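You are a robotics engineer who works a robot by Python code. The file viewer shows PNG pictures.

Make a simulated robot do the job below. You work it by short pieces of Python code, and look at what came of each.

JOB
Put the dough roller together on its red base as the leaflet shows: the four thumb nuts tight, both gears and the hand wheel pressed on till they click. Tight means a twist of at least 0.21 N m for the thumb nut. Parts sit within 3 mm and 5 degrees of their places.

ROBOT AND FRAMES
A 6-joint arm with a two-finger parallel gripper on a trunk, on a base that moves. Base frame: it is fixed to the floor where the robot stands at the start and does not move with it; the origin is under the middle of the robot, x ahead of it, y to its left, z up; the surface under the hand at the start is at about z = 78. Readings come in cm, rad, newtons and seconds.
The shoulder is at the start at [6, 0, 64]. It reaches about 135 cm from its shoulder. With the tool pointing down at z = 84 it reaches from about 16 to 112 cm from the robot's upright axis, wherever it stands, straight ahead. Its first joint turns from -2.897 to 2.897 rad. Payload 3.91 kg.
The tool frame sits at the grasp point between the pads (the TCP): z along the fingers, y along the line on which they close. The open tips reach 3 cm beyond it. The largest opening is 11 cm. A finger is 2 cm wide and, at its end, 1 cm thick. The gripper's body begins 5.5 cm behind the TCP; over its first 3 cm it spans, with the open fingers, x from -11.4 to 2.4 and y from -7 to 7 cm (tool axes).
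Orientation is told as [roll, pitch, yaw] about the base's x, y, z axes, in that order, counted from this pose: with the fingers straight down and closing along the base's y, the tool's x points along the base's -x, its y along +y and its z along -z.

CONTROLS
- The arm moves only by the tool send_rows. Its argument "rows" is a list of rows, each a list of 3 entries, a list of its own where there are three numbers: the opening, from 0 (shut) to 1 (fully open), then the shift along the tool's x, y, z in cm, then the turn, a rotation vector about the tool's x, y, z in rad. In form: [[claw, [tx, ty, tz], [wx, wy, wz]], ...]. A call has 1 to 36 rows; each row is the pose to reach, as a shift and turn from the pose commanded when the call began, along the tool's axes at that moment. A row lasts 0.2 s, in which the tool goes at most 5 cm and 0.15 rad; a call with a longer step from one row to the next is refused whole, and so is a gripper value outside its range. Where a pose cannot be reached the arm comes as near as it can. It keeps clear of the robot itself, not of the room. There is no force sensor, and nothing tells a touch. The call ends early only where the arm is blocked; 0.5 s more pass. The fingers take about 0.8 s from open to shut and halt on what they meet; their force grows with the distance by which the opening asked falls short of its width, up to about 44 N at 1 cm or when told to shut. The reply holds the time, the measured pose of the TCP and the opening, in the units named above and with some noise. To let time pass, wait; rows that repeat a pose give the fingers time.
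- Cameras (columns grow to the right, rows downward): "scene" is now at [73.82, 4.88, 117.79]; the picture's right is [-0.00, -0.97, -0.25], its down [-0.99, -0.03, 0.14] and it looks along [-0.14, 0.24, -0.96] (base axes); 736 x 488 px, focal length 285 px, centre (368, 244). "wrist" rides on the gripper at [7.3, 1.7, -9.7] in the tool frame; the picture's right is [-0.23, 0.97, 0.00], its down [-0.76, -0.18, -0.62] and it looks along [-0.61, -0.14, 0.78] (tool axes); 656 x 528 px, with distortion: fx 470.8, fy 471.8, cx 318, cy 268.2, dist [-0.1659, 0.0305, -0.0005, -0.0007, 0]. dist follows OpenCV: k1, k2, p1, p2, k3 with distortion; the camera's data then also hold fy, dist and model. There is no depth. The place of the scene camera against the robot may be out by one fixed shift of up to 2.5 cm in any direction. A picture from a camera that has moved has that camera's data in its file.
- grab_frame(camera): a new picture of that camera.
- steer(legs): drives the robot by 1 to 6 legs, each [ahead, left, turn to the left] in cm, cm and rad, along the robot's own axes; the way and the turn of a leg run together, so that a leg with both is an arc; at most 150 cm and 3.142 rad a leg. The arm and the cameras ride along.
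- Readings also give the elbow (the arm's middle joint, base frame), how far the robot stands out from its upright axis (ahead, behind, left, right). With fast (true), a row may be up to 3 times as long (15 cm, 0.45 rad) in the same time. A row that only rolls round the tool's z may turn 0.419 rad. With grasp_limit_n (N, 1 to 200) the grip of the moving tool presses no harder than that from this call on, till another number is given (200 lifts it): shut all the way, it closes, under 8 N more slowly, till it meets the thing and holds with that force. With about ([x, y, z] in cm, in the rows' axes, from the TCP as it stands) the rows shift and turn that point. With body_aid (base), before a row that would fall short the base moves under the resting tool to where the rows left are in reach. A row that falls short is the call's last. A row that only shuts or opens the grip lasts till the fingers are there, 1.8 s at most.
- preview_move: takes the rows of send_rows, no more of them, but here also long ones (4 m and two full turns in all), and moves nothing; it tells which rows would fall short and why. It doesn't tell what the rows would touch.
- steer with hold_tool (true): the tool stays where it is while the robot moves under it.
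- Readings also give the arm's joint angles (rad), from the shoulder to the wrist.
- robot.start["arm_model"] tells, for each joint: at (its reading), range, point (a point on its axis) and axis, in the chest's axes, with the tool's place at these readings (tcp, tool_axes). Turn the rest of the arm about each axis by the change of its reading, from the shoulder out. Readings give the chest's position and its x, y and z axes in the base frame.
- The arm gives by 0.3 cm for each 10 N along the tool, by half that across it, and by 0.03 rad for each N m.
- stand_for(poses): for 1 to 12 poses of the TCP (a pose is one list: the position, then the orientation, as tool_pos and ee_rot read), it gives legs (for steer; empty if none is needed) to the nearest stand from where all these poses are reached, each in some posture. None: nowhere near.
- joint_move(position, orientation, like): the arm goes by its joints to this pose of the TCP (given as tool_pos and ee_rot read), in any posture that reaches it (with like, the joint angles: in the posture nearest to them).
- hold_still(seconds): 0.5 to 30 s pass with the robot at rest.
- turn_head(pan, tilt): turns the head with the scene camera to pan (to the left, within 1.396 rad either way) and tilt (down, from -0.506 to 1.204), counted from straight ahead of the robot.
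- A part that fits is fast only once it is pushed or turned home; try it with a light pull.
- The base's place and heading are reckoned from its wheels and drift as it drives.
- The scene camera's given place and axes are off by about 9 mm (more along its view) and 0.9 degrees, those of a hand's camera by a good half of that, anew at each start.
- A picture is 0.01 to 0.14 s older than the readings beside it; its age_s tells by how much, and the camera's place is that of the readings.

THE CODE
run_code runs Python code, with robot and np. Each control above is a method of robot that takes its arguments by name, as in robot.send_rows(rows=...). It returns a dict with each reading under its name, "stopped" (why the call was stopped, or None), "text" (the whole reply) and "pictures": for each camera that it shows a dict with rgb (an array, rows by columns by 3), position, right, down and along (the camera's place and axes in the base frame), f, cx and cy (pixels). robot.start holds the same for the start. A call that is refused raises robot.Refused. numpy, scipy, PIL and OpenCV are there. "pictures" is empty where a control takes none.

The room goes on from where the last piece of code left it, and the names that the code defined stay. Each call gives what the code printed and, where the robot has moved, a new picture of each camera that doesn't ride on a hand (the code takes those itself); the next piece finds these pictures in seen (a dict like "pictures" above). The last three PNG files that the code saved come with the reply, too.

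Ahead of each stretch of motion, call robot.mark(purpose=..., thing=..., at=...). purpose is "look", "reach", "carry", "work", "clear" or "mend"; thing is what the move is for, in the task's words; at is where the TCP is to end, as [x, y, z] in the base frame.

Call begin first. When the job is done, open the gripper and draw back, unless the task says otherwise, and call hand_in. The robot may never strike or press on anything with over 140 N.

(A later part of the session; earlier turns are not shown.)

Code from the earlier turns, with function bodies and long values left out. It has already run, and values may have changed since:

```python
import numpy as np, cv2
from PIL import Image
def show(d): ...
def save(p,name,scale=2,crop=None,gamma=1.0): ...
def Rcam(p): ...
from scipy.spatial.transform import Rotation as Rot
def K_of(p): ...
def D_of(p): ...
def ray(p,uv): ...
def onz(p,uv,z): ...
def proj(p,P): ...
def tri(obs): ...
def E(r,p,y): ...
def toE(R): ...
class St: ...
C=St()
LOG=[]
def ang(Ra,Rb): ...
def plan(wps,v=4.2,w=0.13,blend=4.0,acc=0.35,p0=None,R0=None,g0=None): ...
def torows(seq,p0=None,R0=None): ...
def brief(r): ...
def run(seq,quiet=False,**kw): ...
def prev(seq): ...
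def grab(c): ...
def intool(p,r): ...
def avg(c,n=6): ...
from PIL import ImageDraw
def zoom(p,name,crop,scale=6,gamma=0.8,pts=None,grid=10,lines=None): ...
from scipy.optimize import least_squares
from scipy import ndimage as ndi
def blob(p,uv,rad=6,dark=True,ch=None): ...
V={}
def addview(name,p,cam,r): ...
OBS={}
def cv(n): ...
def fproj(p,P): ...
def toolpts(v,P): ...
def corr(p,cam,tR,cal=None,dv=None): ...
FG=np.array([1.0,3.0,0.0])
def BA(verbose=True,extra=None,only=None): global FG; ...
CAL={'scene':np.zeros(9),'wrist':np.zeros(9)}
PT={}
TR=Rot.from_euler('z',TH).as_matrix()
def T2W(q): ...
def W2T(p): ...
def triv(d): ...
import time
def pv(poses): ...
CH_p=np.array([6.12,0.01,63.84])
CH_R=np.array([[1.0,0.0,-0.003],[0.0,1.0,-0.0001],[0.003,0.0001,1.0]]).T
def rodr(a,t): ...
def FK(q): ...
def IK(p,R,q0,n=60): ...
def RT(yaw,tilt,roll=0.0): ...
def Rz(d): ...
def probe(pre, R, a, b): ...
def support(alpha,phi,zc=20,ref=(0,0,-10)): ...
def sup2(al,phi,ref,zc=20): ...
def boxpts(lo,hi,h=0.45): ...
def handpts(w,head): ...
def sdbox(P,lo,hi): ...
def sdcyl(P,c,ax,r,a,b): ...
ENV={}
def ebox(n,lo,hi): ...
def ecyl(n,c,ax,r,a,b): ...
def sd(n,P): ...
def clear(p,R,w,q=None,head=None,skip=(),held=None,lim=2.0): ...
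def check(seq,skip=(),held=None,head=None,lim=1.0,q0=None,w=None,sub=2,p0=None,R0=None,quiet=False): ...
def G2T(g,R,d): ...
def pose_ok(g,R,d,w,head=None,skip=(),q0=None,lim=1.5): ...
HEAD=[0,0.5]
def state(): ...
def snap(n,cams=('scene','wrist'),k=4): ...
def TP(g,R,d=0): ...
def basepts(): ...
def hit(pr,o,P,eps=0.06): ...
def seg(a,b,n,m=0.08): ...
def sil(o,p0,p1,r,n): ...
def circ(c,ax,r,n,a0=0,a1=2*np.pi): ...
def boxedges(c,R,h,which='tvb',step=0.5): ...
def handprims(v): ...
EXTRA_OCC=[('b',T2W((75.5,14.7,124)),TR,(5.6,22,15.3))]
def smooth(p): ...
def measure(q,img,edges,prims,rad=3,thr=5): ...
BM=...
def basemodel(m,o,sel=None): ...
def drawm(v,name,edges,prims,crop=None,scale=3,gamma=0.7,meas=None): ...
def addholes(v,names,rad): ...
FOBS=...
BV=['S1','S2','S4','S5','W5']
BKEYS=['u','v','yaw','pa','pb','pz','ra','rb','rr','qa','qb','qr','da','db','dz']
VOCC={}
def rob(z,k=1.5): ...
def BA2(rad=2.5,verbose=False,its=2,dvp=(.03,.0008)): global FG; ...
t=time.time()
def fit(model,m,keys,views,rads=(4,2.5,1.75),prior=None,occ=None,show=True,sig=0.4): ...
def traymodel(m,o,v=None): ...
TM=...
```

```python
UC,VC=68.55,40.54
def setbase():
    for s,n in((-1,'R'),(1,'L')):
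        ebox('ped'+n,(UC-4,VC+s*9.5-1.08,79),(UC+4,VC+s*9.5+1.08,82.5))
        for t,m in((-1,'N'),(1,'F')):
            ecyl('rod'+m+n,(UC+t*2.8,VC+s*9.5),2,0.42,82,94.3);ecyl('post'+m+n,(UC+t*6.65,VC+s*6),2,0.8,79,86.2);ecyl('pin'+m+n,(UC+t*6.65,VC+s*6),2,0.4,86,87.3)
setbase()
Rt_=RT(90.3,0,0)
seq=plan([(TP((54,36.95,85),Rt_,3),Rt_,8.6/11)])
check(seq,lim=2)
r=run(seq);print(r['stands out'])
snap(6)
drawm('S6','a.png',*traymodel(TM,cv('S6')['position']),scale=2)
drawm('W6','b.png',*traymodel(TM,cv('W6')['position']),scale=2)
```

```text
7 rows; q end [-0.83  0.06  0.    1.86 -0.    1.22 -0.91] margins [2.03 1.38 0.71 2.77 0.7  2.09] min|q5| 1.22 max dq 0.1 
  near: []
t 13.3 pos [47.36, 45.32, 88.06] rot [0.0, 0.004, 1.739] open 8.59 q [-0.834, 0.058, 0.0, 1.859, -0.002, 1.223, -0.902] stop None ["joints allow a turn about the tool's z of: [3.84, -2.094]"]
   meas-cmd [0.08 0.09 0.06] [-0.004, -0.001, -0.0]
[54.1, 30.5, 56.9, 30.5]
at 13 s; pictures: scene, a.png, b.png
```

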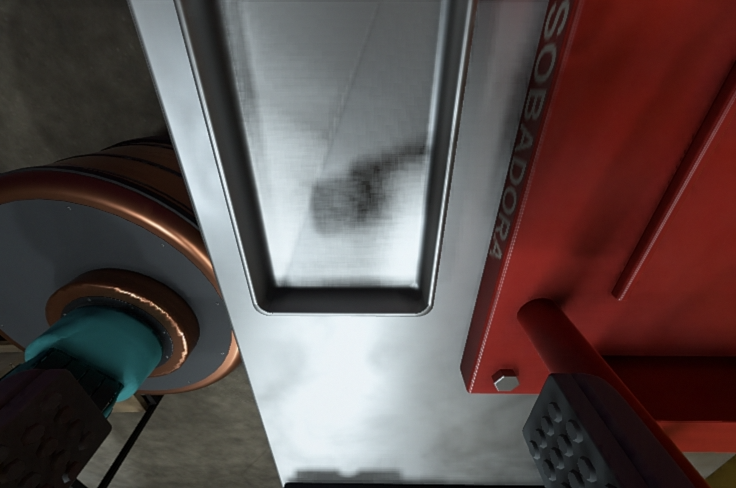

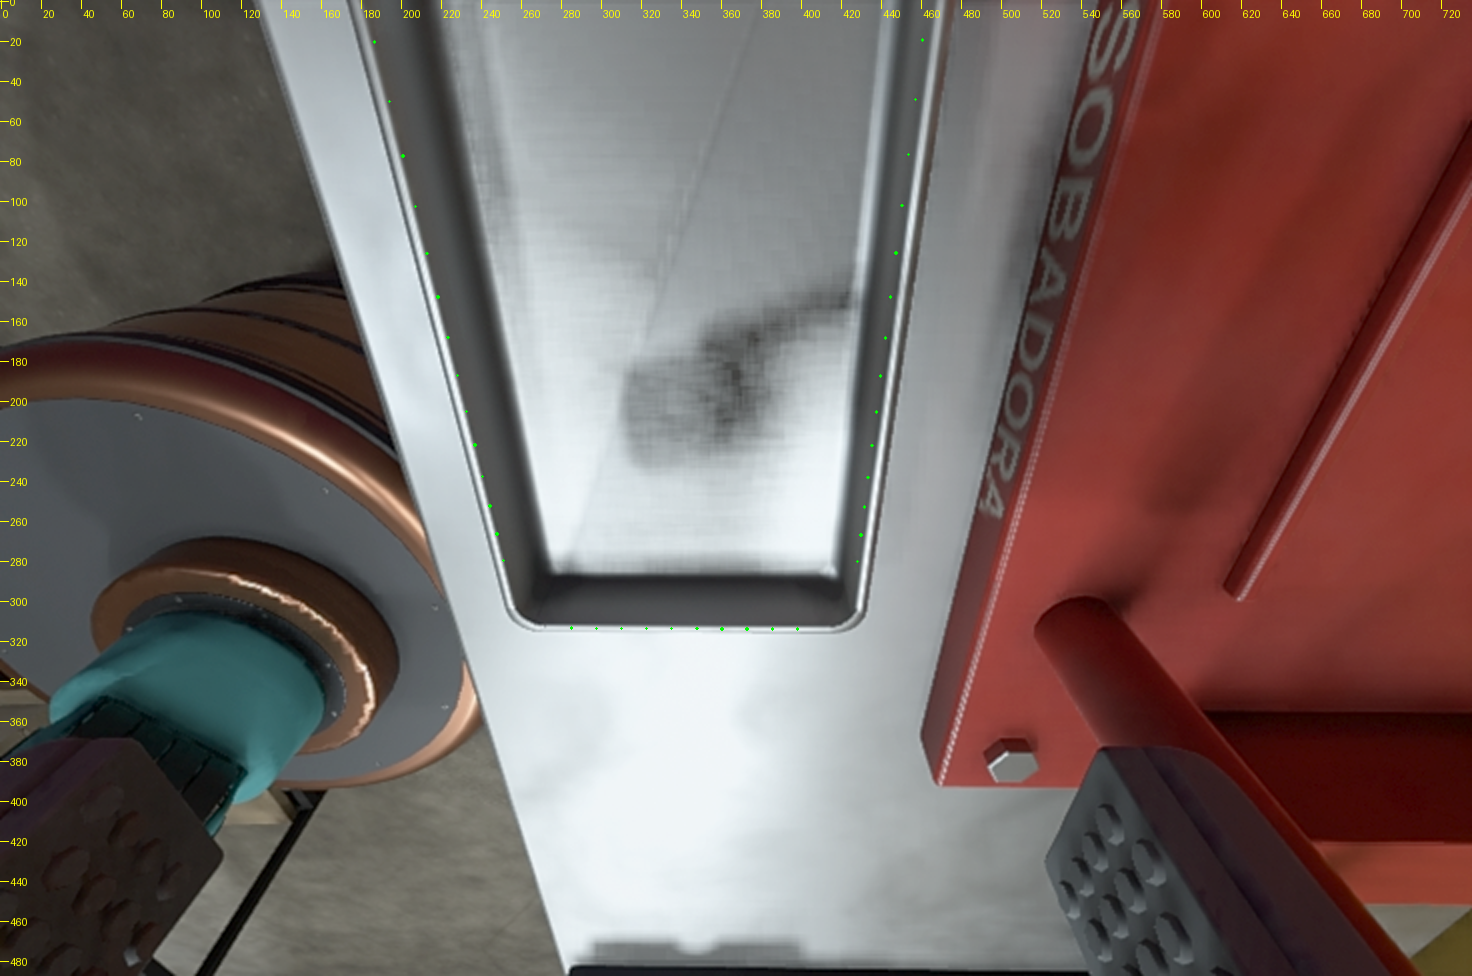

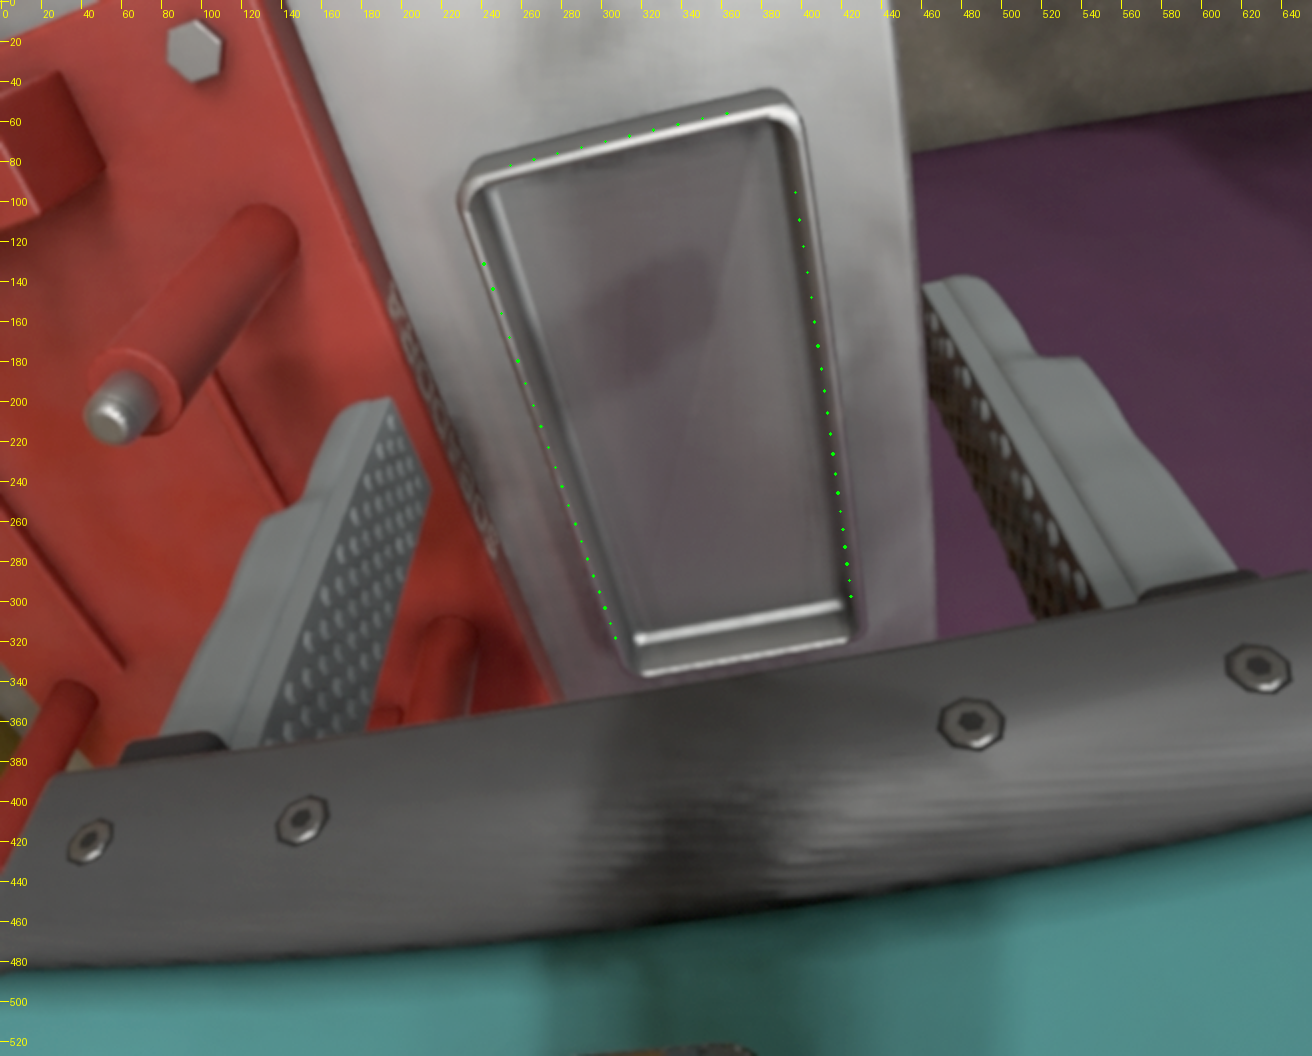

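```python
ps=[grab('wrist') for i in range(8)]
print(np.std([p['position'] for p in ps],0),np.std([p['along'] for p in ps],0)*1000, np.std([p['rgb'].astype(float) for p in ps],0).mean())
for v in ('W0','W3','W5','W6'):
    print(v,V[v]['tR'].T@(V[v]['p']['position']-V[v]['tp']),np.round(Rot.from_matrix(V[v]['tR'].T@Rcam(V[v]['p'])).as_rotvec(),4).tolist())
print('rim RF',triv({'S6':(428,310),'W6':(234,94),'S5':(392.5,184),'W5':(276,30)}))
print('floor RF',triv({'S6':(417,287),'S5':(388,179)}))
print('rim LF',triv({'W6':(317,337),'S5':(301,15),'W5':(397,147)}))
print('rim LN',triv({'W6':(428,317),'S5':(233,65),'W5':(461.5,102)}))
print('plate corner',triv({'S6':(468,392),'S5':(447,218.5),'W5':(188,4.5)}),'foot',triv({'S6':(459.5,368),'S5':(442.5,214)}))
print('bolt',triv({'S6':(506.5,382),'W6':(96,26),'S5':(456.5,199),'W5':(191.7,35.7)}))
print('rail end',triv({'S6':(619,298),'S5':(463,128)}),'pin',triv({'W6':(54,212),'S5':(468.3,157),'W5':(223,128.5)}))
for uv in[(133,0),(283,487)]: print(W2T(onz(cv('S6'),uv,78.2)))
for uv in[(443,0),(467,310)]: print(W2T(onz(cv('W6'),uv,78.2)))
```

```text
[0. 0. 0.] [0. 0. 0.] 3.691731591430775
W0 [ 7.37  1.72 -9.67] [-0.4798, -0.6019, 1.723]
W3 [ 7.43  1.75 -9.72] [-0.4795, -0.6006, 1.7239]
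W5 [ 7.25  1.91 -9.65] [-0.477, -0.6051, 1.7254]
W6 [ 7.2   1.97 -9.56] [-0.4801, -0.6032, 1.7254]
rim RF (array([57.29, 34.63, 79.73]), [[-6.0, 0.8], [-3.2, -0.6], [0.2, -1.6], [-0.4, 0.5]])
floor RF (array([57.15, 35.01, 78.7 ]), [[-1.3, 0.3], [0.4, -0.4]])
rim LF (array([57.17, 49.  , 79.93]), [[-2.1, -1.0], [-0.0, 1.4], [1.6, 1.0]])
rim LN (array([50.66, 48.98, 79.91]), [[-1.1, -0.3], [0.3, 0.7], [0.9, 0.4]])
plate corner (array([60.14, 29.12, 79.54]), [[-0.7, -0.6], [0.7, 0.4], [0.7, 0.5]]) foot (array([60.04, 29.43, 78.42]), [[0.6, -0.1], [-0.2, 0.2]])
bolt (array([61.54, 30.56, 80.01]), [[-0.9, -0.0], [-2.3, 0.0], [-0.3, -0.3], [0.4, -0.3]])
rail end (array([64.5 , 35.67, 80.09]), [[-0.7, 0.3], [0.1, -0.3]]) pin (array([61.86, 34.52, 87.24]), [[-2.3, 0.1], [-0.7, -0.3], [0.2, -0.4]])
[48.41 44.66 78.2 ]
[48.41 14.54 78.2 ]
[48.13 33.19 78.2 ]
[47.99 50.78 78.2 ]
at 13 s; pictures: none, as the robot has not moved
```

```python
def rel(a,b): return Rcam(a).T@(b['position']-a['position']),np.round(Rot.from_matrix(Rcam(a).T@Rcam(b)).as_rotvec(),4).tolist()
print(rel(V['W3']['p'],V['S4']['p']));print(rel(V['W5']['p'],V['S5']['p']));print(rel(V['W6']['p'],V['S6']['p']))
for v in('S4','S5','S6'): print(v,V[v]['tR'].T@(V[v]['p']['position']-V[v]['tp']))
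def FKr(r):
    p,R,_,_=FK(np.array(r['joint angles']));A=np.array(r['chest axes']).T;pc=np.linalg.inv(CH_R)@(p-CH_p);return np.array(r['chest position'])+A@pc,A@np.linalg.inv(CH_R)@R
for rr in [robot.start]+LOG:
    p,R=FKr(rr);print(rr['tool_pos'],p-rr['tool_pos'],rr['chest position'],rr['chest axes'][2],rr['robot x, y, heading'])
print(seen['scene']['position'],V['S6']['p']['position'])
print(r['pictures'].keys(),[p['position'] for p in r['pictures'].values()],V['W6']['p']['position'])
```

```text
(array([ 1.01,  3.72, 14.7 ]), [0.0289, -1.6108, 2.427])
(array([ 0.92,  3.71, 14.48]), [0.0303, -1.611, 2.4258])
(array([ 0.84,  3.69, 14.51]), [0.0277, -1.6109, 2.4265])
S4 [-4.55  0.01 -0.54]
S5 [-4.58  0.05 -0.65]
S6 [-4.61  0.07 -0.53]
[64.55, 1.58, 117.42] [-0.41  0.07  0.18] [6.12, 0.01, 63.84] [0.003, 0.0001, 1.0] [-0.04, -0.42, -0.001]
[43.98, 17.94, 123.07] [-0.4   0.    0.13] [5.98, -0.02, 63.94] [0.0006, -0.0003, 1.0] [-0.04, -0.42, -0.001]
[46.97, 41.21, 103.97] [-0.37  0.04  0.28] [6.14, 0.04, 64.0] [0.0021, 0.0011, 1.0] [-0.04, -0.42, -0.001]
[47.36, 45.32, 88.06] [-0.3   0.04  0.15] [6.17, 0.08, 64.0] [0.0025, 0.0017, 1.0] [-0.04, -0.42, -0.001]
[46.52 49.86 88.57] [46.52 49.86 88.57]
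dict_keys([]) [] [46.62 37.93 97.65]
at 13 s; pictures: none, as the robot has not moved
```

```python
for v,d in {'S6':dict(scNR=(506.5,382),plNR=(468,392)),'W6':dict(scNR=(96.3,26),pinNR=(54,212)),'S5':dict(plNR=(447,218.5)),'W5':dict(plNR=(188,4.5))}.items():
    for k,uv in d.items(): OBS[(v,k)]=(np.array(uv,float),0.9)
FOBS+=[('W6',(1,-1,8.59),(194.5,198.5)),('W6',(-1,-1,8.59),(216,244)),('W6',(1,1,8.59),(461,141.5)),('S6',(-1,1,8.59),(66,368.5)),('S6',(1,1,8.59),(112,428)),('S6',(-1,-1,8.59),(549.5,373)),('S6',(1,-1,8.59),(521,430))]
BV=['S2','S4','S5','W5','S6','W6']
CAL={c:np.r_[CAL[c][:9],0,0,0] for c in CAL}   # + focal scale, cx, cy
def corr(p,cam,tR=None,cal=None,dv=None):
    c=(CAL if cal is None else cal)[cam];R=Rcam(p);u,s,vt=np.linalg.svd(R);R=u@vt
    pos=p['position']+R@c[:3]+c[6:9];R=R@Rot.from_rotvec(c[3:6]).as_matrix()
    if dv is not None: pos=pos+dv[:3];R=Rot.from_rotvec(dv[3:]).as_matrix()@R
    q=dict(p);q['position']=pos;q['right'],q['down'],q['along']=R.T
    q['fy']=p.get('fy',p['f'])*(1+c[9]);q['f']=p['f']*(1+c[9]);q['cx']=p['cx']+c[10];q['cy']=p['cy']+c[11];return q
def GN(x,blocks,its=6):
    # blocks: list of (func(x)->res, list of index groups/ints, robust k)
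    x=np.array(x,float)
    for it in range(its):
        H=np.zeros((len(x),len(x)));g=np.zeros(len(x));cost=0
        for f,idx,k,wt in blocks:
            r0=f(x)
            if len(r0)==0: continue
            J=np.zeros((len(r0),len(idx)))
            for a,i in enumerate(idx):
                y=x.copy();y[i]+=1e-5;J[:,a]=(f(y)-r0)/1e-5
            w=wt*(1/(1+(r0/k)**2) if k else np.ones(len(r0)));H[np.ix_(idx,idx)]+=J.T@(J*w[:,None]);g[idx]+=J.T@(w*r0);cost+=wt*((k*k*np.log1p((r0/k)**2)).sum() if k else (r0**2).sum())
        dx=np.linalg.solve(H,-g);x+=dx
        if np.abs(dx).max()<2e-3: break
    return x,np.sqrt(np.diag(np.linalg.inv(H))),cost
def BA3(rads=(4,2),dvp={'scene':(.04,.001),'wrist':(.04,.001)},verbose=False,intr=(1e-4,0.01),wshift=0.001):
    global FG
    from collections import Counter
    cnt=Counter(k for _,k in OBS);names=[k for k in cnt if cnt[k]>=2];ix={k:i for i,k in enumerate(names)}
    vs=sorted({v for v,k in OBS if k in ix}|set(BV));nb=len(BKEYS);ob=27;o0=ob+nb;o1=o0+6*len(vs);co={'scene':0,'wrist':12}
    for rad in rads:
        X0=np.array([PT[k] if k in PT else tri([(cv(v),o[0]) for (v,kk),o in OBS.items() if kk==k])[0] for k in names])
        x0=np.concatenate([CAL['scene'],CAL['wrist'],FG,[BM[k] for k in BKEYS]]+[V[v].get('dv',np.zeros(6)) for v in vs]+[X0.ravel()]);B=[];rep={}
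        def cam(x,v,j=None):
            c=V[v]['cam'];return corr(V[v]['p'],c,None,{c:x[co[c]:co[c]+12]},None if j is None else x[o0+6*j:o0+6*j+6])
        for j,v in enumerate(vs):
            ci=list(range(co[V[v]['cam']],co[V[v]['cam']]+12))+list(range(o0+6*j,o0+6*j+6));o=[(ix[k],a[0],a[1]) for (vv,k),a in OBS.items() if vv==v and k in ix]
            if o:
                I=np.array([a[0] for a in o]);U=np.array([a[1] for a in o]);S=np.array([a[2] for a in o])[:,None]
                f=lambda x,v=v,j=j,I=I,U=U,S=S:((fproj(cam(x,v,j),x[o1:].reshape(-1,3)[I])-U)/S).ravel();B.append((f,ci+[o1+3*i+a for i in I for a in range(3)],2,1));rep[v,'p']=f
            if v in BV:
                q=cv(v);e,pr=basemodel(BM,q['position']);M=measure(q,smooth(V[v]['p']),e,pr+handprims(v)+EXTRA_OCC+VOCC.get(v,[]),rad);cache={}
                def f(x,v=v,j=j,M=M,o=q['position'],cache=cache,sg=0.35*max(1,rad/2)):
                    key=x[ob:o0].tobytes()
                    if key not in cache: m=dict(BM);m.update(zip(BKEYS,x[ob:o0]));cache[key]=np.concatenate([e[0] for e in basemodel(m,o)[0]])[M[0]]
                    return ((fproj(cam(x,v,j),cache[key])-M[1])*M[2]).sum(1)/sg
                B.append((f,ci+list(range(ob,o0)),1.5,0.2));rep[v,'e']=f
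            pr=np.repeat(dvp[V[v]['cam']],3);B.append((lambda x,j=j,pr=pr:x[o0+6*j:o0+6*j+6]/pr,ci[12:],0,1))
        def ff(x):
            out=[]
            for v,(sx,sy,op),uv in FOBS:
                P=np.array([sx*x[24],sy*(op/2+x[26]),x[25]])
                if V[v]['cam']=='wrist':
                    p=dict(V[v]['p']);p['position']=WM_p;p['right'],p['down'],p['along']=WM_R.T;c=x[12:24].copy();c[6:9]=0;out.append((fproj(corr(p,'wrist',None,{'wrist':c}),P)[0]-uv)/0.8)
                else: out.append((fproj(cam(x,v),toolpts(v,P))[0]-uv)/3)
            return np.concatenate(out)
        B.append((ff,list(range(27)),3,1))
        B.append((lambda x:np.r_[x[:12]/[.5,.5,.9,.012,.012,.012,1.5,1.5,1.5,intr[0],intr[1],intr[1]],x[12:24]/[.3,.3,.5,.007,.007,.007,wshift,wshift,wshift,intr[0],intr[1],intr[1]],(x[24:27]-[1,3,0])/[.1,.1,.1],(x[ob:o0]-x0[ob:o0])/1.0],list(range(o0)),0,1))
        x,sd_,cost=GN(x0,B)
        CAL['scene']=x[:12];CAL['wrist']=x[12:24];FG=x[24:27];BM.update(zip(BKEYS,x[ob:o0]))
        for j,v in enumerate(vs): V[v]['dv']=x[o0+6*j:o0+6*j+6]
        for k,i in ix.items(): PT[k]=x[o1:].reshape(-1,3)[i]
    print('cost %.1f'%cost)
    for v in vs: print(v,*['%s n%d med %.2f'%(t,len(rep[v,t](x)),np.median(np.abs(rep[v,t](x)))) for t in 'pe' if (v,t) in rep and len(rep[v,t](x))],'dv',V[v]['dv'][:3],np.round(V[v]['dv'][3:]*1000,1))
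    print('finger',FG,np.round(ff(x),1).tolist())
    for c,o in co.items(): print(c,np.round(CAL[c],4).tolist(),'\n  sd',np.round(sd_[o:o+12],4).tolist())
    print({k:(round(float(BM[k]),3),round(float(sd_[ob+i]),3)) for i,k in enumerate(BKEYS)})
    if verbose:
        for k in names: print(k,W2T(PT[k]),end='; ')
WM_p=np.array([7.32,1.73,-9.69]);WM_R=Rot.from_rotvec([-0.4792,-0.6027,1.7244]).as_matrix()
t=time.time();BA3(dvp={'scene':(.04,.001),'wrist':(.2,.002)},intr=(0.005,1.0));print(time.time()-t)
for v in('W0','W5','W6'): print(v,'TCP-derived minus given',V[v]['tp']+V[v]['tR']@WM_p-V[v]['p']['position'])
```

```text
cost 198.6
S0 p n32 med 0.07 dv [0.01 0.   0.01] [-0.1 -0.1  0.1]
S1 p n50 med 0.09 dv [ 0.01  0.01 -0.  ] [ 0.4 -0.2 -0.6]
S2 p n54 med 0.08 e n256 med 0.55 dv [-0.03  0.01 -0.  ] [ 0.1 -0.4 -0. ]
S4 p n42 med 0.09 e n246 med 0.42 dv [0.   0.01 0.  ] [ 0.3  0.2 -0.2]
S5 p n28 med 0.12 e n133 med 0.96 dv [-0.   -0.01  0.  ] [-0.7 -0.2  0.3]
S6 p n4 med 0.17 e n14 med 0.49 dv [-0.01 -0.01 -0.02] [-0.1  0.3  0. ]
W0 p n16 med 0.12 dv [0.12 0.03 0.05] [-0.  -0.7 -0.1]
W5 p n12 med 0.34 e n193 med 0.48 dv [ 0.09 -0.1   0.19] [ 0.4 -0.1  0.2]
W6 p n4 med 0.18 e n20 med 0.56 dv [ 0.21 -0.06  0.17] [-0.6 -0.2 -0.8]
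finger [0.97 2.95 0.09] [0.8, -0.1, -0.1, 0.2, -0.0, 0.2, 0.5, -0.9, -0.3, -0.4, -0.1, 0.4, 1.1, -0.3, 1.0, 0.1, 1.2, -1.3, 1.6, -0.6, -0.4, -1.9, -0.8, -1.1, -1.6, -0.5, -0.4, -0.0, 0.7, 0.3, 0.3, -0.2, -0.8, 0.4, -0.6, 0.3, -0.3, 1.2, -0.0, 1.3, 0.5, 0.7, 0.5, 1.6]
scene [-0.1415, -0.2939, -1.2162, -0.0071, -0.0067, -0.0035, 1.311, 0.2675, -1.0523, -0.0005, -0.6029, -0.2509] 
  sd [0.035, 0.0403, 0.063, 0.0015, 0.0012, 0.0013, 0.0343, 0.0362, 0.0513, 0.0016, 0.3977, 0.4161]
wrist [-0.3999, 0.3247, -0.8544, -0.0035, -0.0014, 0.0034, 0.0, -0.0, 0.0, -0.0002, -0.0757, -0.0904] 
  sd [0.0428, 0.0502, 0.1298, 0.0027, 0.0029, 0.0014, 0.001, 0.001, 0.001, 0.0036, 0.9472, 0.9376]
{'u': (68.661, 0.063), 'v': (40.443, 0.056), 'yaw': (-0.022, 0.091), 'pa': (8.53, 0.04), 'pb': (11.519, 0.037), 'pz': (79.481, 0.08), 'ra': (2.804, 0.01), 'rb': (9.523, 0.025), 'rr': (0.396, 0.004), 'qa': (6.62, 0.02), 'qb': (6.007, 0.02), 'qr': (0.775, 0.007), 'da': (4.016, 0.02), 'db': (1.079, 0.009), 'dz': (82.457, 0.069)}
7.038583517074585
W0 TCP-derived minus given [0.05 0.01 0.02]
W5 TCP-derived minus given [ 0.14 -0.14  0.02]
W6 TCP-derived minus given [ 0.25 -0.08  0.13]
at 13 s; pictures: none, as the robot has not moved
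```

```python
def orth(R): u,s,vt=np.linalg.svd(R);return u@vt
SM={}
SM[(0.0,0.5)]=(np.mean([V[v]['tR'].T@(V[v]['p']['position']-V[v]['tp']) for v in('S4','S5','S6')],0),orth(sum(V[v]['tR'].T@Rcam(V[v]['p']) for v in('S4','S5','S6'))))
print(SM)
def setpose(p,pos,R): p['position']=pos;p['right'],p['down'],p['along']=R.T
def fuse(n,head=None):
    s,w_=V.get('S%s'%n),V.get('W%s'%n);a=s or w_;Rs=[a['tR']];Ps=[a['tp']]
    if w_: Rs.append(Rcam(w_['p'])@WM_R.T)
    m=SM.get(head)
    if s and m: Rs.append(Rcam(s['p'])@m[1].T)
    R=orth(sum(Rs))
    if s and m: Ps.append(s['p']['position']-R@m[0])
    P=np.mean(Ps,0)
    for x,mm in((s,m),(w_,(WM_p,WM_R))):
        if x:
            x['raw']=(x['tp'],x['tR'],x['p']['position'].copy(),Rcam(x['p']));x['tp']=P;x['tR']=R;x['dv']=np.zeros(6)
            if mm: setpose(x['p'],P+R@mm[0],R@mm[1])
    return P,R
fuse(0);fuse(3)
for n in(4,5,6): fuse(n,(0.0,0.5))
def snap(n,cams=('scene','wrist'),k=4):
    for c in cams:
        p=avg(c,k);name=c[0].upper()+str(n);addview(name,p,c,C.last);V[name]['open']=C.last['opening']
    P,R=fuse(n,tuple(float(a) for a in HEAD));C.mp,C.mR=P,R
    print('snap',n,'TCP(table)',W2T(P),'meas-cmd(table)',W2T(P-C.p),np.round(TR.T@Rot.from_matrix(R@C.R.T).as_rotvec(),4).tolist())
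BA3(dvp={'scene':(.035,.001),'wrist':(.035,.001)},intr=(0.002,0.6),verbose=True)
print()
print('rim RF',triv({'S6':(428,310),'W6':(234,94),'S5':(392.5,184),'W5':(276,30)}))
print('rim LF',triv({'W6':(317,337),'S5':(301,15),'W5':(397,147)}))
print('rim LN',triv({'W6':(428,317),'S5':(233,65),'W5':(461.5,102)}))
for z in (79.7,79.9):
  print(z,[W2T(onz(cv('S6'),uv,z))[:2] for uv in[(171.5,0),(247,290),(474,0),(435.5,290),(340,315.5)]],[W2T(onz(cv('W6'),uv,z))[:2] for uv in[(370,331),(310,68)]])
for uv in[(133,0),(283,487)]: print(W2T(onz(cv('S6'),uv,78.2)))
for uv in[(443,0),(467,310)]: print(W2T(onz(cv('W6'),uv,78.2)))
print(W2T(V['S6']['tp']))
```

```text
{(0.0, 0.5): (array([-4.58,  0.04, -0.57]), array([[ 0.  ,  0.88,  0.48],
       [-1.  ,  0.  ,  0.  ],
       [ 0.  , -0.48,  0.88]]))}
cost 186.0
S0 p n32 med 0.07 dv [ 0.01 -0.    0.  ] [-0.  -0.2  0.1]
S1 p n50 med 0.09 dv [ 0.  0. -0.] [ 0.3 -0.1 -0.7]
S2 p n54 med 0.07 e n256 med 0.55 dv [-0.03  0.01  0.  ] [ 0.2 -0.4 -0.3]
S4 p n42 med 0.11 e n245 med 0.40 dv [ 0.    0.01 -0.01] [-0.1  0.3  0.3]
S5 p n28 med 0.09 e n134 med 1.05 dv [-0.   -0.02  0.  ] [-0.8 -0.4  0. ]
S6 p n4 med 0.18 e n14 med 0.58 dv [-0.01 -0.   -0.03] [0.  0.4 0.1]
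W0 p n16 med 0.13 dv [0.01 0.01 0.  ] [ 0.3 -0.4  0.2]
W5 p n12 med 0.42 e n200 med 0.45 dv [0.01 0.   0.02] [ 0.2 -0.4 -0.1]
W6 p n4 med 0.13 e n19 med 0.61 dv [ 0.   -0.01  0.  ] [-0.3  0.  -0.2]
finger [0.97 2.92 0.09] [0.8, -0.2, -0.1, -0.0, -0.1, 0.3, 0.4, -1.0, -0.6, -0.4, -0.4, 0.4, 0.7, -0.1, 0.7, 0.3, -0.4, -0.3, 0.4, 0.4, 0.6, -0.5, -0.0, 0.2, -0.1, -0.3, 0.6, -0.1, -0.0, -0.2, 0.3, -0.2, -0.8, 0.2, -0.7, 0.4, -0.2, -0.0, -0.0, 0.1, 0.2, -0.5, 0.3, 0.6]
scene [-0.1546, -0.2996, -1.2551, -0.007, -0.0063, -0.0036, 1.309, 0.2296, -1.0613, 0.0, -0.406, -0.3562] 
  sd [0.0325, 0.0335, 0.0553, 0.0013, 0.001, 0.0011, 0.0313, 0.0314, 0.0485, 0.0011, 0.3166, 0.3521]
wrist [-0.3968, 0.3094, -0.874, -0.0057, -0.0015, 0.0034, 0.0, 0.0, 0.0, -0.0006, -0.0806, -0.1066] 
  sd [0.0295, 0.0411, 0.0726, 0.0019, 0.002, 0.0012, 0.001, 0.001, 0.001, 0.0017, 0.5847, 0.5824]
{'u': (68.634, 0.047), 'v': (40.414, 0.037), 'yaw': (-0.02, 0.081), 'pa': (8.497, 0.038), 'pb': (11.484, 0.033), 'pz': (79.539, 0.071), 'ra': (2.799, 0.009), 'rb': (9.509, 0.02), 'rr': (0.395, 0.004), 'qa': (6.605, 0.017), 'qb': (5.998, 0.018), 'qr': (0.772, 0.007), 'da': (4.015, 0.02), 'db': (1.078, 0.009), 'dz': (82.492, 0.061)}
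w2L [ 64.38 -16.9   80.74]; w2R [ 64.38 -28.91  80.75]; w1R [ 64.28 -10.68  80.02]; wh2L [ 69.43 -11.63  83.86]; wh2R [ 69.22 -17.22  83.85]; b2L [59.48 -8.97 79.47]; r2F [55.88 -9.91 80.57]; r2N [50.28 -9.91 80.55]; blue [ 52.66 -14.93  80.21]; n2 [ 51.38 -20.62  80.48]; n3 [ 52.01 -27.39  80.48]; n4 [ 51.38 -31.03  80.49]; hub [ 74.28 -25.88  80.53]; wh1N [50.28  3.6  83.73]; w1L [64.28  1.28 81.05]; b1L [59.79 12.61 80.26]; b1R [59.77 -6.41 80.27]; r1F [55.88 -5.41 80.57]; r1N [50.28 -5.4  80.54]; n1 [56.61 -1.69 80.53]; y1F [55.89 12.61 81.25]; y1N [50.29 12.6  81.24]; y2F [55.89  8.1  81.25]; y2N [50.29  8.11 81.24]; wh1F [55.88  3.6  83.74]; b2R [ 58.72 -27.86  81.15]; stub [ 77.07 -14.41  82.33]; scNR [61.64 30.44 79.98]; scFR [75.69 30.45 80.03]; rodNR [65.8  30.89 94.23]; pinNR [61.97 34.39 87.21]; pinFR [75.31 34.41 87.15]; plNR [60.23 29.   79.52]; 
rim RF (array([57.42, 34.51, 79.7 ]), [[-4.1, 1.0], [-0.9, -0.5], [0.4, -1.5], [-0.5, 0.2]])
rim LF (array([57.35, 48.9 , 79.86]), [[-0.9, -0.8], [0.6, 1.1], [1.3, 0.9]])
rim LN (array([50.83, 48.9 , 79.82]), [[0.1, -0.1], [0.7, 0.3], [0.6, 0.3]])
79.7 [array([50.4 , 44.25]), array([50.44, 35.5 ]), array([57.63, 44.26]), array([57.76, 35.58]), array([54.01, 34.22])] [array([54.24, 49.37]), array([54.14, 34.25])]
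79.9 [array([50.51, 44.21]), array([50.55, 35.66]), array([57.57, 44.22]), array([57.7 , 35.74]), array([54.03, 34.41])] [array([54.22, 49.15]), array([54.12, 34.2 ])]
[48.5  44.54 78.2 ]
[48.5  14.62 78.2 ]
[48.38 33.05 78.2 ]
[48.26 50.57 78.2 ]
[54.08 37.04 88.04]
at 13 s; pictures: none, as the robot has not moved
```

```python
UC,VC=68.63,40.41;setbase()
def mk(purpose,thing,p): robot.mark(purpose=purpose,thing=thing,at=[round(float(a),1) for a in p])
def grip(w,limit=None,n=1,quiet=False):
    kw={} if limit is None else dict(grasp_limit_n=limit)
    return run([(C.p,C.R,w/11)]*n,quiet=quiet,**kw)
Rt_=RT(90.5,0,0);pg=TP((54.12,36.8,79.0),Rt_,3)-[0.05,0.05,0.03]
seq=plan([(pg,Rt_,8.2/11,0.6)]);check(seq,lim=1)
r=run(seq);r=grip(0,30)
snap(7)
save(V['W7']['p'],'b.png',2)
```

```text
4 rows; q end [-0.83  0.09  0.    1.94 -0.    1.11 -0.92] margins [2.03 1.53 0.63 2.86 0.79 2.09] min|q5| 1.11 max dq 0.04 
  near: [(('finger', 'tray'), (0.43, 3)), (('finger', 'table'), (0.72, 3)), (('finger', 'plate'), (0.93, 3))]
t 14.8 pos [47.35, 45.17, 82.76] rot [0.015, -0.002, 1.74] open 8.25 q [-0.829, 0.087, 0.0, 1.927, 0.009, 1.136, -0.916] stop None ["joints allow a turn about the tool's z of: [3.84, -2.094]"]
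   meas-cmd [-0.02  0.12  0.79] [-0.001, 0.015, -0.003]
t 18.0 pos [47.29, 45.19, 82.06] rot [0.003, 0.002, 1.741] open 0.25 q [-0.831, 0.086, 0.0, 1.939, -0.002, 1.117, -0.909] stop None ["joints allow a turn about the tool's z of: [3.84, -2.094]"]
   meas-cmd [-0.08  0.14  0.09] [-0.002, 0.003, -0.002]
snap 7 TCP(table) [54.02 36.86 82.08] meas-cmd(table) [-0.04  0.1   0.11] [-0.003, 0.0017, -0.0014]
at 18 s; pictures: scene, b.png
```

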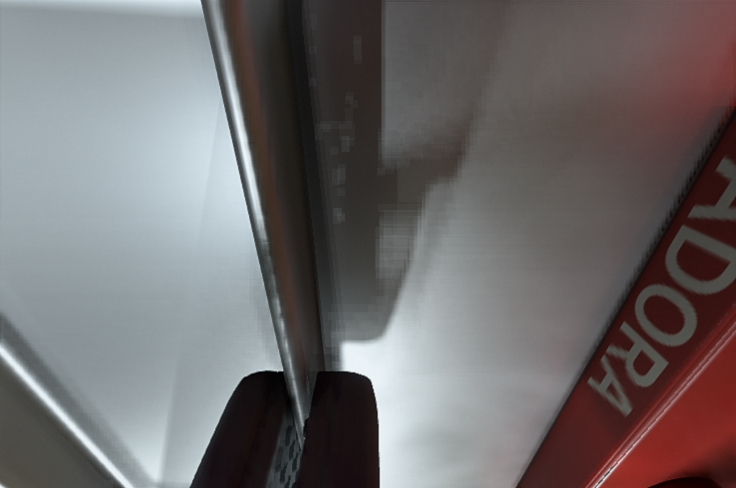

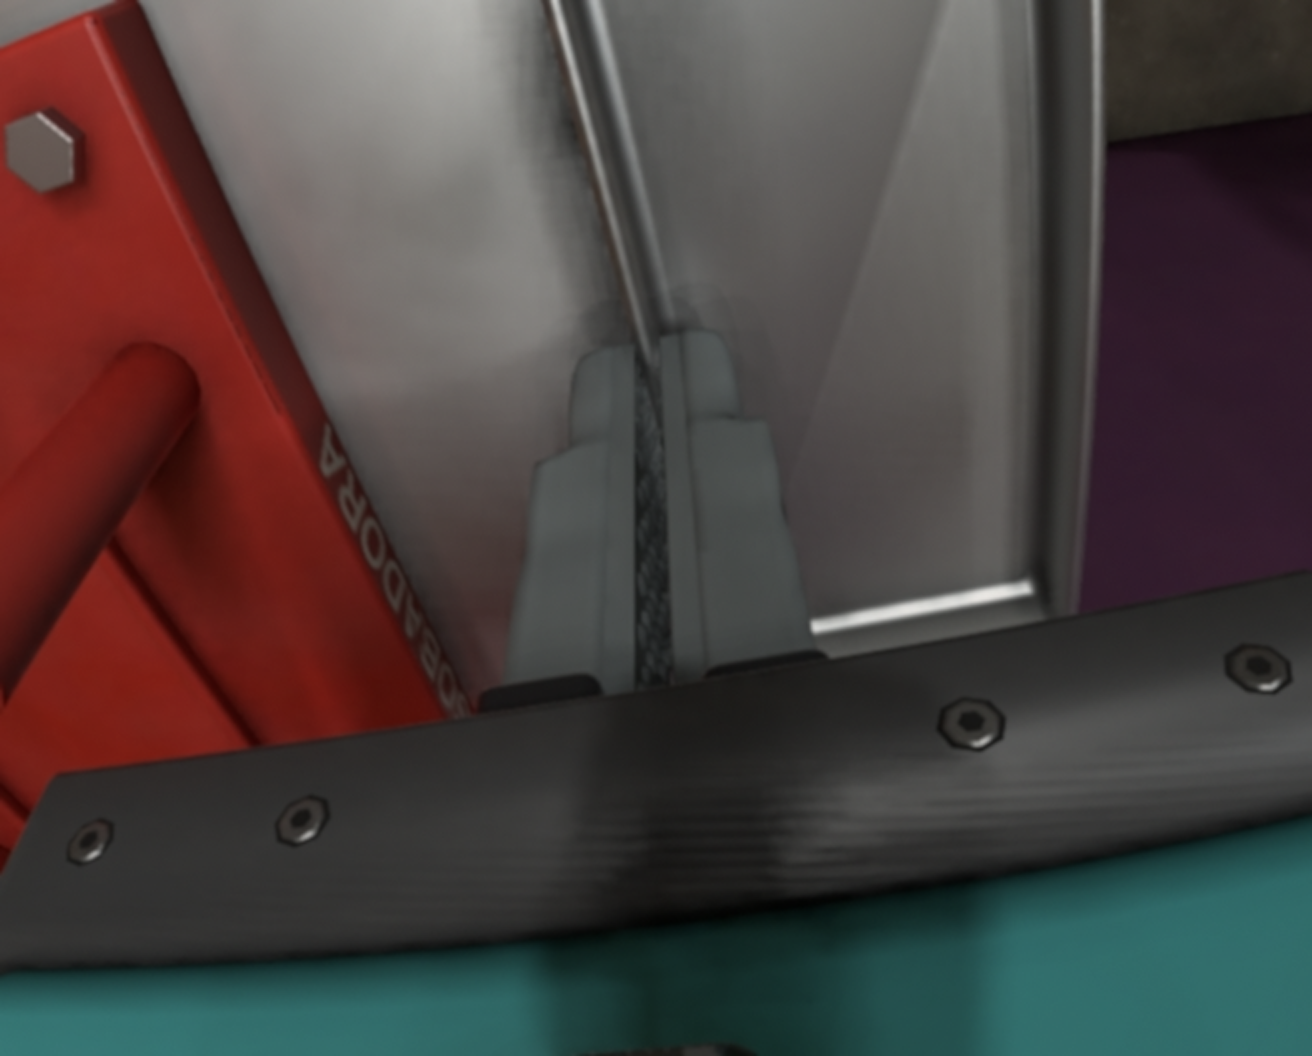

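```python
q=cv('W7')
print('bolt pred',fproj(q,PT['scNR']))
for z in (79.8,):
    print('far rim',[W2T(onz(q,uv,z))[:2] for uv in[(276.5,0),(321,168)]],'near rim',[W2T(onz(q,uv,z))[:2] for uv in[(549,0),(549,100),(544,220),(539,305)]])
print('floor',[W2T(onz(q,uv,78.35))[:2] for uv in[(410,313),(515,293),(515,100),(297,0)]])
q=cv('S7');print([W2T(onz(q,uv,79.8))[:2] for uv in[(202,0),(280,350),(0,318),(170,487)]])
zoom(V['W7']['p'],'a.png',(250,0,656,340),4,0.7,grid=20)
print(LOG[-2]['text'],LOG[-1]['text'])
print(torows(seq,TP((54,36.95,85),RT(90.3,0,0),3),RT(90.3,0,0)))
```

```text
bolt pred [[16.57 76.04]]
far rim [array([54.04, 30.64]), array([54. , 35.5])] near rim [array([47.13, 31.94]), array([47.1 , 34.73]), array([47.05, 38.95]), array([46.94, 43.01])]
floor [array([51.94, 43.65]), array([47.42, 43.57]), array([47.61, 35.16]), array([53.64, 30.94])]
[array([53.85, 42.87]), array([53.89, 39.09]), array([50.3 , 39.63]), array([50.94, 34.82])]
clock: 14.8
tool_pos: [47.35, 45.17, 82.76]
ee_rot: [0.015, -0.002, 1.74]
opening: 8.25
joint angles: [-0.829, 0.087, 0.0, 1.927, 0.009, 1.136, -0.916]
elbow: [12.18, 7.07, 122.85]
joints allow a turn about the tool's z of: [3.84, -2.094]
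robot x, y, heading: [-0.04, -0.42, -0.001]
stands out: [54.6, 30.5, 56.7, 30.5]
chest position: [6.15, 0.05, 64.01]
chest axes: [[1.0, -0.0001, -0.0022], [0.0001, 1.0, -0.0013], [0.0022, 0.0013, 1.0]]
head pan, tilt: [0.0, 0.499] clock: 18.0
tool_pos: [47.29, 45.19, 82.06]
ee_rot: [0.003, 0.002, 1.741]
opening: 0.25
joint angles: [-0.831, 0.086, 0.0, 1.939, -0.002, 1.117, -0.909]
elbow: [12.57, 7.09, 122.76]
joints allow a turn about the tool's z of: [3.84, -2.094]
robot x, y, heading: [-0.04, -0.42, -0.001]
stands out: [54.3, 30.5, 56.7, 30.5]
chest position: [6.17, 0.08, 64.0]
chest axes: [[1.0, 0.0, -0.0025], [0.0, 1.0, -0.0018], [0.0025, 0.0018, 1.0]]
head pan, tilt: [0.0, 0.499]
[[0.775864027865973, [0.03136217229148668, -0.010076348329010124, 0.9873475791250285], [-1.25534545116914e-17, 1.0197431205741138e-17, -0.0005715577485016365]], [0.7632674967014932, [0.09771157874392095, -0.03139374065197339, 3.0761673594748795], [-7.369012880465659e-18, 6.036913280075281e-18, -0.0017807379358281176]], [0.7509488446301023, [0.16259731931475604, -0.0522408719508138, 5.118907839213292], [-2.298967430643489e-18, 1.9681658117814273e-18, -0.0029632436451218647]], [0.7454545454545454, [0.1915373095716156, -0.061538997723354756, 6.03], [-3.766171916128556e-20, 1.5344154284681525e-19, -0.003490658503988822]]]
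at 18 s; pictures: a.png
```

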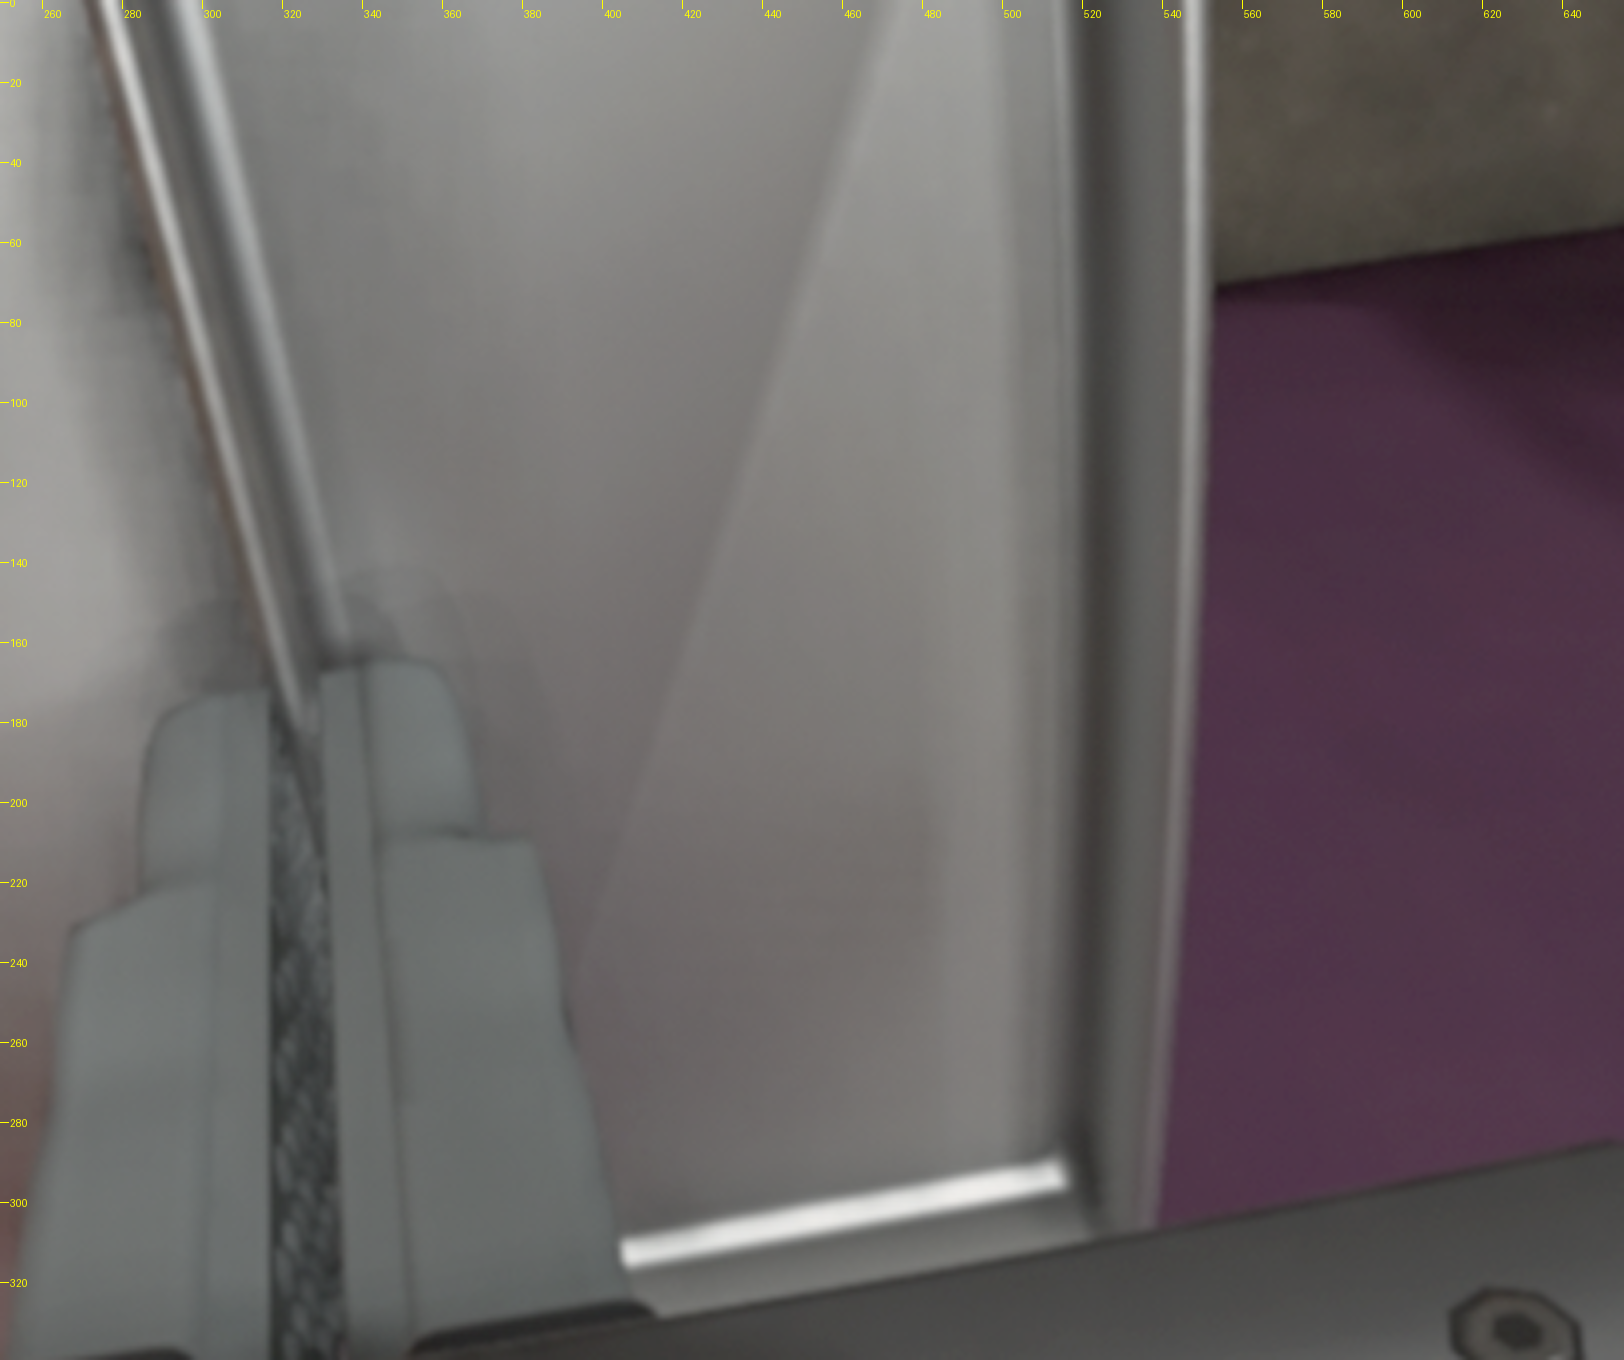

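```python
def shift(du=0,dv=0,dz=0): return C.p+T2W((du,dv,dz))
mk('mend','tray',shift(2.65))
run(plan([(shift(1.3,0,0.3),None,0,0.35),(shift(2.65,0,0),None,0,0.35)],blend=1.2))
grip(1.4)
Rt_=RT(90.4,0,0);p1=shift(0,0,2.2);p2=TP((53.2,31.7,81.5),Rt_,3)
seq=plan([(p1,None,1.4/11,0.5),(p2,Rt_,10/11,0.5)],blend=0.7)
del ENV['tray'];ebox('tray',(49.6,29.1,78.2),(56.8,44.1,79.8))
check(seq,lim=1)
run(seq)
snap(8)
TM.update(u=53.2,v=36.6,z=79.8,z0=79.8,a=3.55,b=7.5,yaw=0.4)
drawm('S8','a.png',*traymodel(TM,cv('S8')['position']),scale=2)
drawm('W8','b.png',*traymodel(TM,cv('W8')['position']),scale=2)
```

```text
t 19.3 pos [49.86, 45.62, 82.04] rot [0.004, 0.002, 1.741] open 0.25 q [-0.805, 0.12, 0.0, 1.895, 0.0, 1.126, -0.937] stop None ["joints allow a turn about the tool's z of: [3.84, -1.92]"]
   meas-cmd [-0.13  0.14  0.07] [-0.003, 0.004, -0.002]
t 19.8 pos [49.94, 45.62, 82.12] rot [-0.004, 0.004, 1.742] open 1.42 q [-0.806, 0.119, 0.0, 1.901, -0.007, 1.119, -0.932] stop None ["joints allow a turn about the tool's z of: [3.84, -1.92]"]
   meas-cmd [-0.05  0.14  0.15] [-0.003, -0.005, -0.001]
5 rows; q end [-0.77  0.02  0.    1.97 -0.    1.15 -0.97] margins [2.06 1.48 0.59 2.86 0.85 2.03] min|q5| 1.13 max dq 0.04 
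  near: [(('finger', 'tray'), (-0.26, 0)), (('rail', 'pinNR'), (0.74, 0))]
t 21.3 pos [47.17, 40.17, 84.41] rot [-0.004, 0.003, 1.745] open 10.03 q [-0.773, 0.012, 0.0, 1.977, -0.005, 1.148, -0.967] stop None ["joints allow a turn about the tool's z of: [3.84, -1.92]"]
   meas-cmd [-0.17  0.25 -0.09] [-0.002, -0.004, 0.004]
snap 8 TCP(table) [53.12 31.9  84.47] meas-cmd(table) [-0.08  0.2  -0.03] [-0.0029, -0.004, 0.003]
at 21 s; pictures: scene, a.png, b.png
```

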